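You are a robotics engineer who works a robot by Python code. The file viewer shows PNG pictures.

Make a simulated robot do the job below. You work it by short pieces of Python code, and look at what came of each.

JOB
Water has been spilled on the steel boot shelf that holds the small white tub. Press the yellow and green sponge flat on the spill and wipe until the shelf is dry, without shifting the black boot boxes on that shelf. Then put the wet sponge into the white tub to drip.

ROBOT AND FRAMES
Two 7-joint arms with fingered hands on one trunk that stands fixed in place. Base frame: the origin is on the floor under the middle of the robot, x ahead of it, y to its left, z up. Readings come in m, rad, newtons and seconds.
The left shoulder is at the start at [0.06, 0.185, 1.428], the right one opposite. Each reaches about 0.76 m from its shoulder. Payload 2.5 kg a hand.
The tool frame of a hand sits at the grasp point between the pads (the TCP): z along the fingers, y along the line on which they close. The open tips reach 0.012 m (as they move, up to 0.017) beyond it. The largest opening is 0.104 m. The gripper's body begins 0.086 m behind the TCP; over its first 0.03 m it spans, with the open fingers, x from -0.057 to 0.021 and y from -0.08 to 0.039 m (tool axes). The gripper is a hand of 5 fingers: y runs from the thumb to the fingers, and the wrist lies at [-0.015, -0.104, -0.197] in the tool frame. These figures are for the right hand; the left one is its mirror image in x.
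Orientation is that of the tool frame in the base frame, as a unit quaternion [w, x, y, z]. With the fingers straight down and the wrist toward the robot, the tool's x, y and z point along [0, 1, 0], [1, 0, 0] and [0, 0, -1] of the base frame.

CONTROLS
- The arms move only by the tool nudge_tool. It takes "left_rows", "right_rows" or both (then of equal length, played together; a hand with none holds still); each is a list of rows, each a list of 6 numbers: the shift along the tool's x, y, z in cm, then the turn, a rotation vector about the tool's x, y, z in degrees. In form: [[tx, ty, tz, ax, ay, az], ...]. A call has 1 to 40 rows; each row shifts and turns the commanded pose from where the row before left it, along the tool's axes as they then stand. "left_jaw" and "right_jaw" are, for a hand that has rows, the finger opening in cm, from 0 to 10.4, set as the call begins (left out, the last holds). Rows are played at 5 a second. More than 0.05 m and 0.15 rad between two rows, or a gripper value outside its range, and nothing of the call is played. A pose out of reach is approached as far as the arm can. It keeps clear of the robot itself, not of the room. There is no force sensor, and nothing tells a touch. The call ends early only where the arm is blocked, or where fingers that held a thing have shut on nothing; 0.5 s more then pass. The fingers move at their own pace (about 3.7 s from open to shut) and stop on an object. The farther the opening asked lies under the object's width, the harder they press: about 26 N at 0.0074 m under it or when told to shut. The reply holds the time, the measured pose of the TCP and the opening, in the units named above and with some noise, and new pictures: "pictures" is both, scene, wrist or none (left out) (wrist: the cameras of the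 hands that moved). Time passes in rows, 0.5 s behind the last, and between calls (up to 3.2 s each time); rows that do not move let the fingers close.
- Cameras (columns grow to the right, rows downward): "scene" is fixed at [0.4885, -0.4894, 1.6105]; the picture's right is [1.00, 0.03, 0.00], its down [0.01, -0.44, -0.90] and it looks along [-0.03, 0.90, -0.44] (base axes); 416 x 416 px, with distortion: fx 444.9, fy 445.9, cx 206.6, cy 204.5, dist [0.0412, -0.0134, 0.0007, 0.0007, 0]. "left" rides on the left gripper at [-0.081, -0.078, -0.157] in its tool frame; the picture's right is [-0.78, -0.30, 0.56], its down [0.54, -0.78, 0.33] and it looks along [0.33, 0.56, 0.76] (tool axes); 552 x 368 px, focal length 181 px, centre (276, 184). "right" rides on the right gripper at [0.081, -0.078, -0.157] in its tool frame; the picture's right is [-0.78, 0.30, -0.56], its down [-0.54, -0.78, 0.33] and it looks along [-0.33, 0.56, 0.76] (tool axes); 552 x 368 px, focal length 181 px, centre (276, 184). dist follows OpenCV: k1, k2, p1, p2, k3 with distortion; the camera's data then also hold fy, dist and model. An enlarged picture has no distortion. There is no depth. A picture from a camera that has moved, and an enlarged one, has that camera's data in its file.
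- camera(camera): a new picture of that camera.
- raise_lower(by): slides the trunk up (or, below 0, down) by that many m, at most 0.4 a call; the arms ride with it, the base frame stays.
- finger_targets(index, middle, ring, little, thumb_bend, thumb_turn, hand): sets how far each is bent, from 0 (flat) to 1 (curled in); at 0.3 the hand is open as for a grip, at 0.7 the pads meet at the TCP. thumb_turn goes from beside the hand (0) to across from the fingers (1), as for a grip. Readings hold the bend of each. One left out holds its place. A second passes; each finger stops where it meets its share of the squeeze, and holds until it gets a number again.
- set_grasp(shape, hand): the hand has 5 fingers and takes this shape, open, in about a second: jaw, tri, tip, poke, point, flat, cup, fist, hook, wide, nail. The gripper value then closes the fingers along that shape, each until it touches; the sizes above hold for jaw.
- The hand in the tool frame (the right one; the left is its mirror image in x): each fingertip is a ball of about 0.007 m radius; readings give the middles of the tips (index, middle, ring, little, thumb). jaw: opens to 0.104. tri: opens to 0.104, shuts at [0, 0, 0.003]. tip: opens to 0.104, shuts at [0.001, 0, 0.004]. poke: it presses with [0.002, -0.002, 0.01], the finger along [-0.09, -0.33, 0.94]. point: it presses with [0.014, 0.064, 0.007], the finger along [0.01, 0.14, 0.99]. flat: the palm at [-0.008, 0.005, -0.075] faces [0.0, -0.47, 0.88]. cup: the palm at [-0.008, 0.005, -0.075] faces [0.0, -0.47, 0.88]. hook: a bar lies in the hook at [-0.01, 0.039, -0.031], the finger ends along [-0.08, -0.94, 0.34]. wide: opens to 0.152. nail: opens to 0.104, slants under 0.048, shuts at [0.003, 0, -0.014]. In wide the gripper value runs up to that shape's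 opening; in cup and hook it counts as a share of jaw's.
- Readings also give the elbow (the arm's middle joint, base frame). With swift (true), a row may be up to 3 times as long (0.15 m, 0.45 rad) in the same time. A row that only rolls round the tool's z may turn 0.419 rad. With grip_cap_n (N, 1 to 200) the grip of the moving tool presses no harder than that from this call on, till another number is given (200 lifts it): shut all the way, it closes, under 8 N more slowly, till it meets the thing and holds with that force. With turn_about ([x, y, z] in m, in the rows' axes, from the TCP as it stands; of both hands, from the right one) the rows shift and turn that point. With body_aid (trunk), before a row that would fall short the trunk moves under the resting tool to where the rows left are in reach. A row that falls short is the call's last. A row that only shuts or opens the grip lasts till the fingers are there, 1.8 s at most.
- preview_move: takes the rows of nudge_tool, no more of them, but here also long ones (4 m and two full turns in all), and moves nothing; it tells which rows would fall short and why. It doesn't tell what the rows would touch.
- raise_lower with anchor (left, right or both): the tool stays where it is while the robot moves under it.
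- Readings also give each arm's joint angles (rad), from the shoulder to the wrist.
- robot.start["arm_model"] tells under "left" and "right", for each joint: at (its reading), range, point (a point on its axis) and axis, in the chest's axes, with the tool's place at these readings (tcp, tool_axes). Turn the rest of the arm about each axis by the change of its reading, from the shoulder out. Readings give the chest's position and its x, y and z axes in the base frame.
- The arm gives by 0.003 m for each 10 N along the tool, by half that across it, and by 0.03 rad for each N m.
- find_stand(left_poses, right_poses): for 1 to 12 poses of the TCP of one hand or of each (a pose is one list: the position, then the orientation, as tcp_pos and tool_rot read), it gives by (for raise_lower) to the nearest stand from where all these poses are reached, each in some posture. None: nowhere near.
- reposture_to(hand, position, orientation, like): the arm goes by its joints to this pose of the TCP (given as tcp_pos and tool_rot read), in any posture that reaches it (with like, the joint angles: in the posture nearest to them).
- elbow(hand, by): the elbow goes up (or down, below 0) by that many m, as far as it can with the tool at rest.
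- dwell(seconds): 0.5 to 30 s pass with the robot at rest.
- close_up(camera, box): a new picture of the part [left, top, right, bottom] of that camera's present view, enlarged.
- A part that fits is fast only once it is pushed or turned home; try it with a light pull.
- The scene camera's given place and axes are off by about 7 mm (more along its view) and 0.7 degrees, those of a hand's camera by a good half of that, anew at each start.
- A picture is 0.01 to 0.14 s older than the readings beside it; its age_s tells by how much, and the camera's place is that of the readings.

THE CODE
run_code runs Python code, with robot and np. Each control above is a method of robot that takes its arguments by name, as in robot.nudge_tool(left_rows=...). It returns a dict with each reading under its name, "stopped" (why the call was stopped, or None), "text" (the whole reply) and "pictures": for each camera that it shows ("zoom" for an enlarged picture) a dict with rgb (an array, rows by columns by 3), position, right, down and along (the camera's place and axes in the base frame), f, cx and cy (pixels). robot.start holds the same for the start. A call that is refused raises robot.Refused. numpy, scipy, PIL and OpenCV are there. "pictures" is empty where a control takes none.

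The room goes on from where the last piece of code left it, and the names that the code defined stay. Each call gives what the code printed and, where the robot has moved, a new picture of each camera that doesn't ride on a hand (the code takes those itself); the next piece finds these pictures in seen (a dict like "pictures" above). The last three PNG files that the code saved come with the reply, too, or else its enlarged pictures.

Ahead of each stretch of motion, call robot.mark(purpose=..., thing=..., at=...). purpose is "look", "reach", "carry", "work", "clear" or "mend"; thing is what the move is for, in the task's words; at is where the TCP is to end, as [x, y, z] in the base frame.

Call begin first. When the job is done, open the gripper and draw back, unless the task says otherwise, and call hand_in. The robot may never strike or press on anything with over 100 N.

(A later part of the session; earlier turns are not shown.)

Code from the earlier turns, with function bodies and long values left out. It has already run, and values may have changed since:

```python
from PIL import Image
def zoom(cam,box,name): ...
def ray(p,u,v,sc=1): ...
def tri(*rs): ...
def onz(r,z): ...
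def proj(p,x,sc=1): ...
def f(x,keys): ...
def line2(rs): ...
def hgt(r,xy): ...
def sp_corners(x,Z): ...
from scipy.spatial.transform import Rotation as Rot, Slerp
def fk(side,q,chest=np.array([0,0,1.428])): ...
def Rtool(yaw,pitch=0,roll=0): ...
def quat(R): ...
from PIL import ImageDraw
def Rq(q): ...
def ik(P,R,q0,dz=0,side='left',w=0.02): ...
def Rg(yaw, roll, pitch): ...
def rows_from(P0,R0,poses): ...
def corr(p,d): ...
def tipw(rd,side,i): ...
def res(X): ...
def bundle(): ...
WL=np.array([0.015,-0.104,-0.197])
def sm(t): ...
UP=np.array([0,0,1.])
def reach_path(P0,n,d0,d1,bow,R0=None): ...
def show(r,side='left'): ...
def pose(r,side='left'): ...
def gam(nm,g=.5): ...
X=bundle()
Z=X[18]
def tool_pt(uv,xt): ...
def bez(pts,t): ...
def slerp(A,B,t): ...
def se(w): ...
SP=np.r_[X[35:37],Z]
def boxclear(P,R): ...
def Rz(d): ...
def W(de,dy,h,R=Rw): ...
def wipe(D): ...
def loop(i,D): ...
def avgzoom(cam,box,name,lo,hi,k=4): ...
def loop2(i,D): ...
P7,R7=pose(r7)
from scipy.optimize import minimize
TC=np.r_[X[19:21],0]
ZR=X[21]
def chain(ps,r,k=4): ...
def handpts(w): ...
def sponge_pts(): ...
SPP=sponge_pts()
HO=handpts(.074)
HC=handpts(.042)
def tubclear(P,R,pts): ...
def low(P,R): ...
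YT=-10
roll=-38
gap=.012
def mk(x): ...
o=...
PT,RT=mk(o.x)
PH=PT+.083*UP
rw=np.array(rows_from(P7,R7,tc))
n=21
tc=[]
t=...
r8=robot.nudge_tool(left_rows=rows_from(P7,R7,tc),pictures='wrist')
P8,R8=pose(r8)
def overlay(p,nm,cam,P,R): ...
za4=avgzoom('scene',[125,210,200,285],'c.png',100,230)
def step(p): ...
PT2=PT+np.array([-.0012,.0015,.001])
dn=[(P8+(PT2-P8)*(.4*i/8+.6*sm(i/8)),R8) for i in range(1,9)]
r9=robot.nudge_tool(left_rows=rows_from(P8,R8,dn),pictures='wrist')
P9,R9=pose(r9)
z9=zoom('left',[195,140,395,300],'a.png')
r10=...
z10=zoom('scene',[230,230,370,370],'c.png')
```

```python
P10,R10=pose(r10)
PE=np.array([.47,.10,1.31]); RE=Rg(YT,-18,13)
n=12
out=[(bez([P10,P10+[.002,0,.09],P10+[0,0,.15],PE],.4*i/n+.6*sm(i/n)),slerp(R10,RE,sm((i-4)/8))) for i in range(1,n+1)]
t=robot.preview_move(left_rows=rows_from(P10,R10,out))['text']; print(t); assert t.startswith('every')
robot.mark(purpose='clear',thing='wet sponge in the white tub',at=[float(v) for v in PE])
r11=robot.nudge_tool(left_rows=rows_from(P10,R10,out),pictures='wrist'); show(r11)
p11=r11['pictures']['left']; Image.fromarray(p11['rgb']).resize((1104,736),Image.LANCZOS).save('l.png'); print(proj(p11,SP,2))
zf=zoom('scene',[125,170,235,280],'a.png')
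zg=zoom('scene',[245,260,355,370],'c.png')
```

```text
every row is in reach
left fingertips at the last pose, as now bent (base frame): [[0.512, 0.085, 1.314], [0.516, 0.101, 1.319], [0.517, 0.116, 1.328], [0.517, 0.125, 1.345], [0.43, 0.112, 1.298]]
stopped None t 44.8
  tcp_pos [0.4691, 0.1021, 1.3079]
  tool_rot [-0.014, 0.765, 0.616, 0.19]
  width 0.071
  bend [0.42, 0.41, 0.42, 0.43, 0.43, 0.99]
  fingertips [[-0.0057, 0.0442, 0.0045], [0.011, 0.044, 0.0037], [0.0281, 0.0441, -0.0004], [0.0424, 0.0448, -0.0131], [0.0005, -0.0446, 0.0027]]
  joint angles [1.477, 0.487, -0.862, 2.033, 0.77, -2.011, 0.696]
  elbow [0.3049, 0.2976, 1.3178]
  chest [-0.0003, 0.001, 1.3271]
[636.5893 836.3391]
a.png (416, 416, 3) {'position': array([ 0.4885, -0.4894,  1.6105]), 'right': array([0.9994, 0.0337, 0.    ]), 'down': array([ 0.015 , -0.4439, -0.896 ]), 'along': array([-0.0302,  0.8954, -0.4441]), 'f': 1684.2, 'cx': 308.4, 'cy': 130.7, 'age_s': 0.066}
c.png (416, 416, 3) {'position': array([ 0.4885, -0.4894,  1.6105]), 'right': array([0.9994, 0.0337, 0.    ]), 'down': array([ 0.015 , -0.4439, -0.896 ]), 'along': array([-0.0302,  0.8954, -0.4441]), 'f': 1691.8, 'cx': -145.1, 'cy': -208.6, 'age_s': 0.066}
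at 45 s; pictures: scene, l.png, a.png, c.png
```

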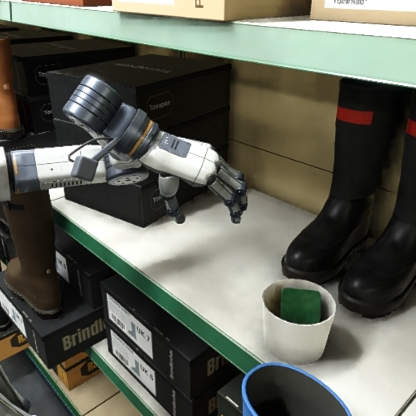

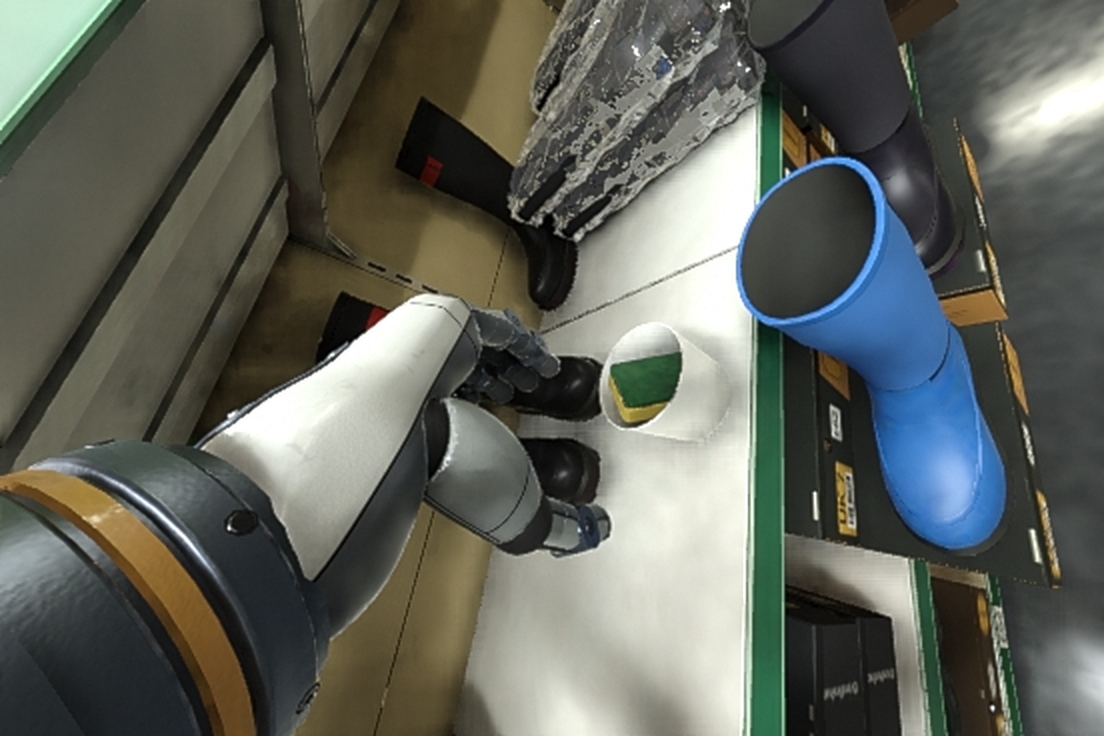

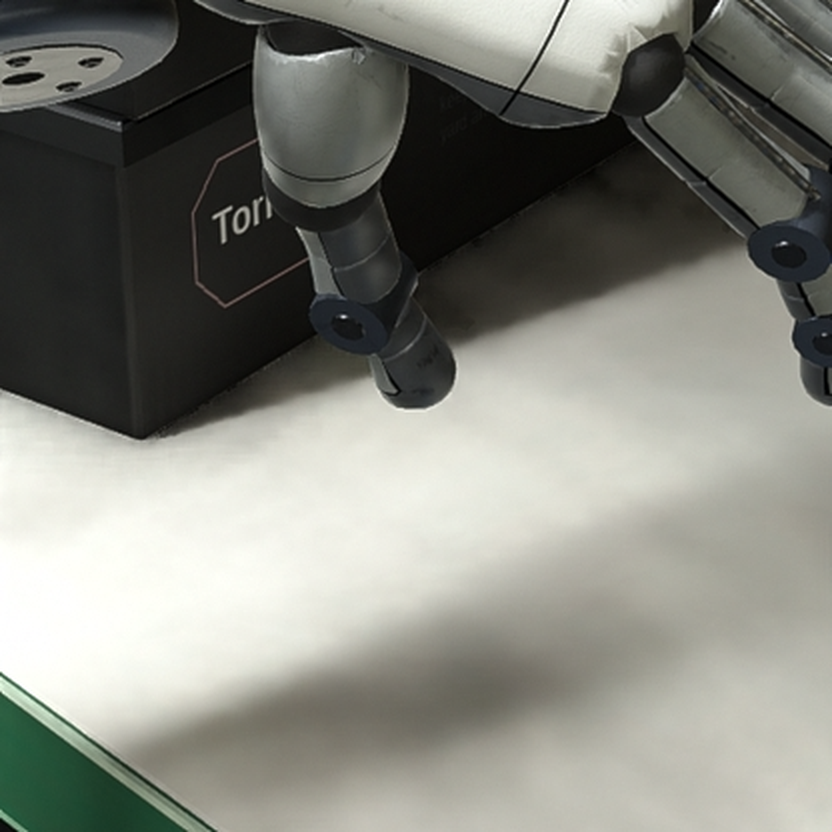

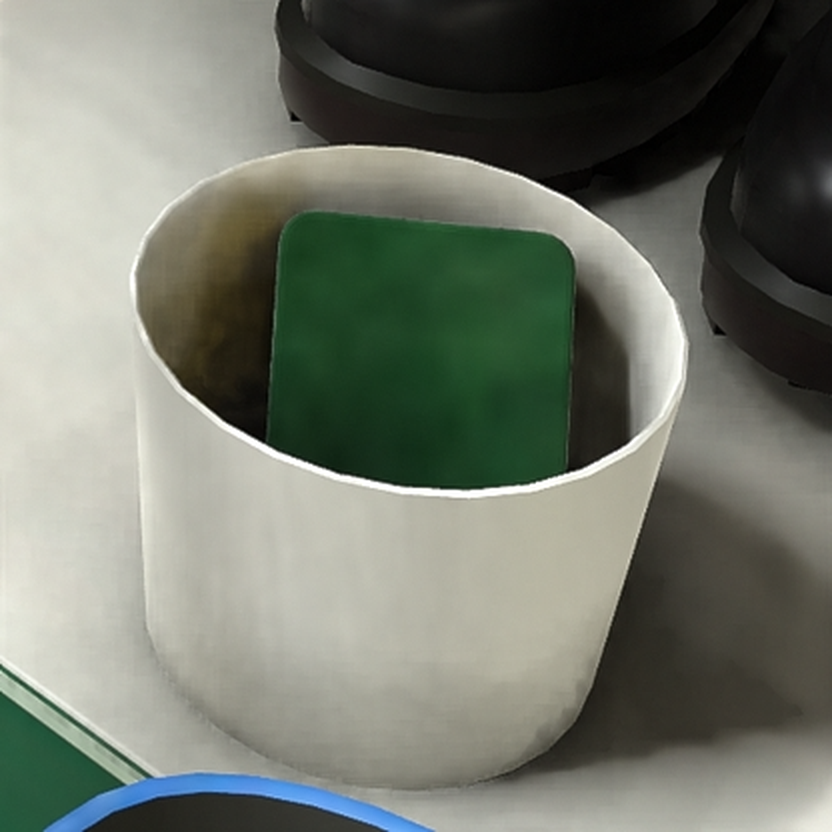

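```python
zz1=zoom('scene',[130,180,310,360],'a.png')
zz2=zoom('scene',[20,150,180,310],'b.png')
zz3=zoom('left',[215,200,425,368],'c.png')
```

```text
a.png (416, 416, 3) {'position': array([ 0.4885, -0.4894,  1.6105]), 'right': array([0.9994, 0.0337, 0.    ]), 'down': array([ 0.015 , -0.4439, -0.896 ]), 'along': array([-0.0302,  0.8954, -0.4441]), 'f': 1030.3, 'cx': 177.2, 'cy': 57.5, 'age_s': 0.066}
b.png (416, 416, 3) {'position': array([ 0.4885, -0.4894,  1.6105]), 'right': array([0.9994, 0.0337, 0.    ]), 'down': array([ 0.015 , -0.4439, -0.896 ]), 'along': array([-0.0302,  0.8954, -0.4441]), 'f': 1161.6, 'cx': 484.7, 'cy': 141.9, 'age_s': 0.066}
c.png (368, 552, 3) {'position': array([0.3388, 0.0036, 1.4116]), 'right': array([-0.2602, -0.5106, -0.8196]), 'down': array([-0.5548,  0.7738, -0.3059]), 'along': array([ 0.7903,  0.3751, -0.4846]), 'f': 396.9, 'cx': 179.6, 'cy': -35.0, 'age_s': 0.063}
at 45 s; pictures: a.png, b.png, c.png
```

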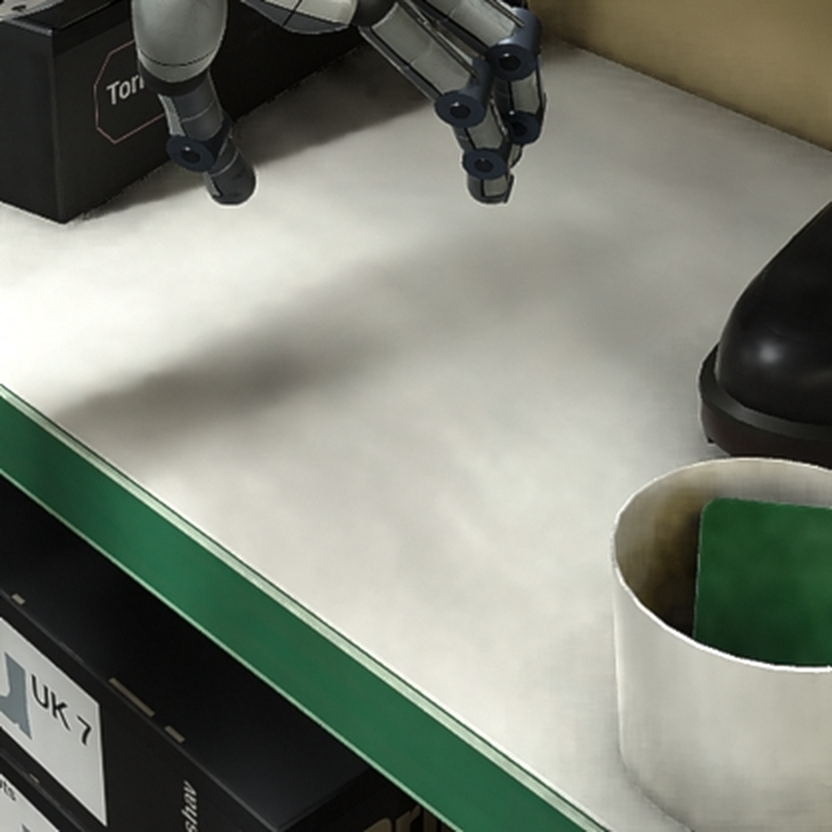

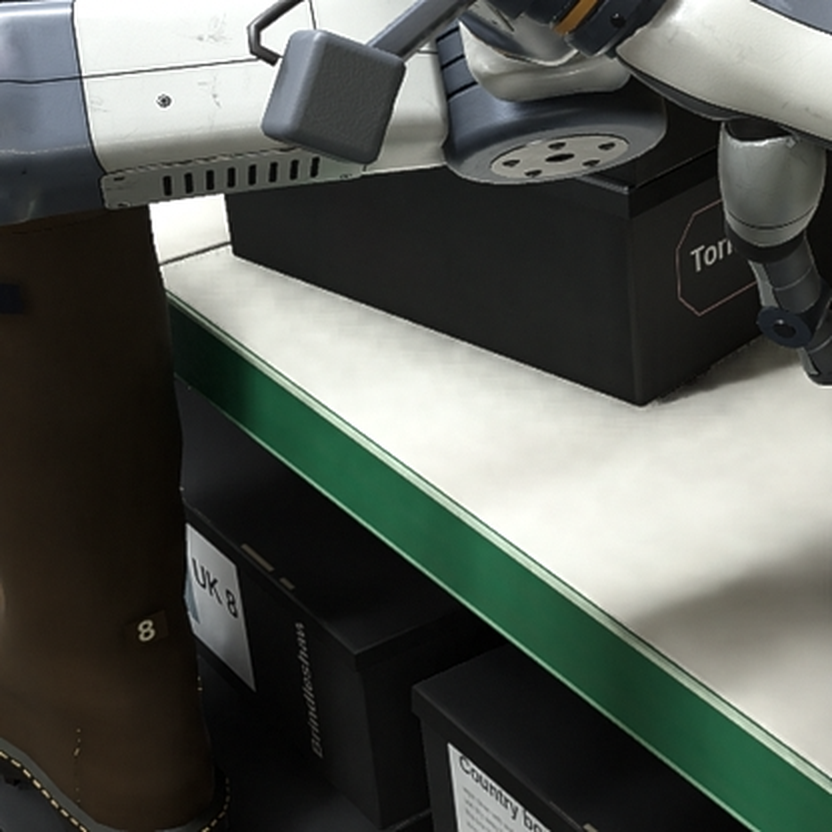

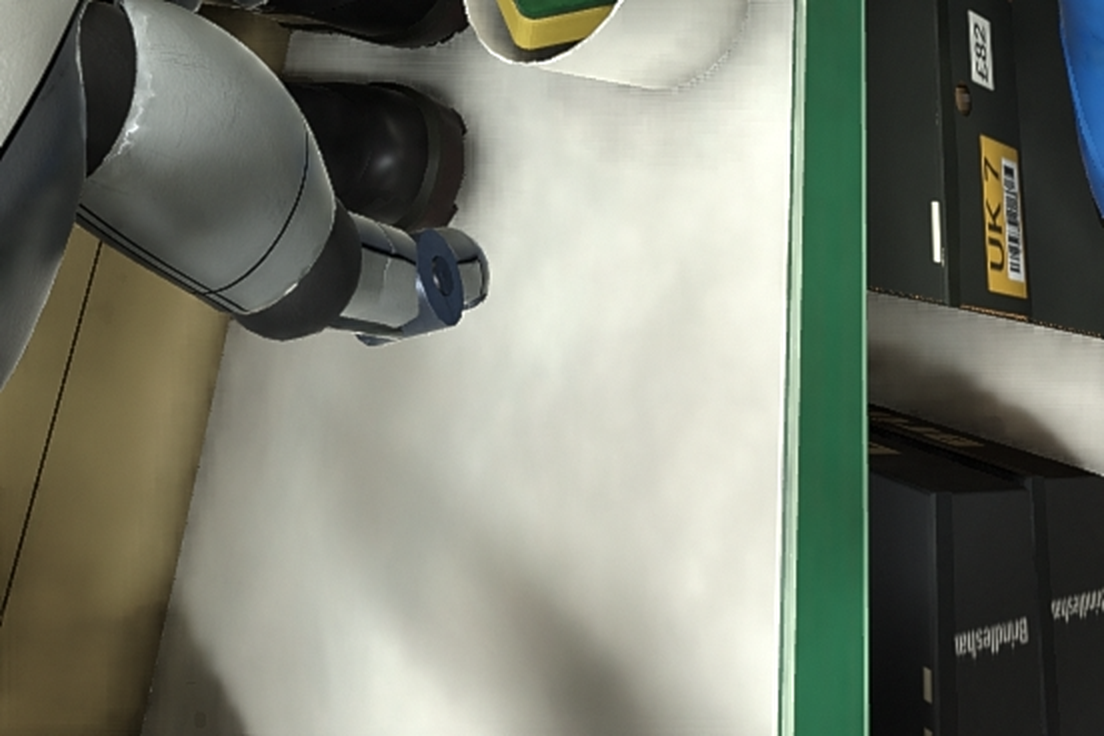

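Request:
hand_in()

```text
Handed in.
```

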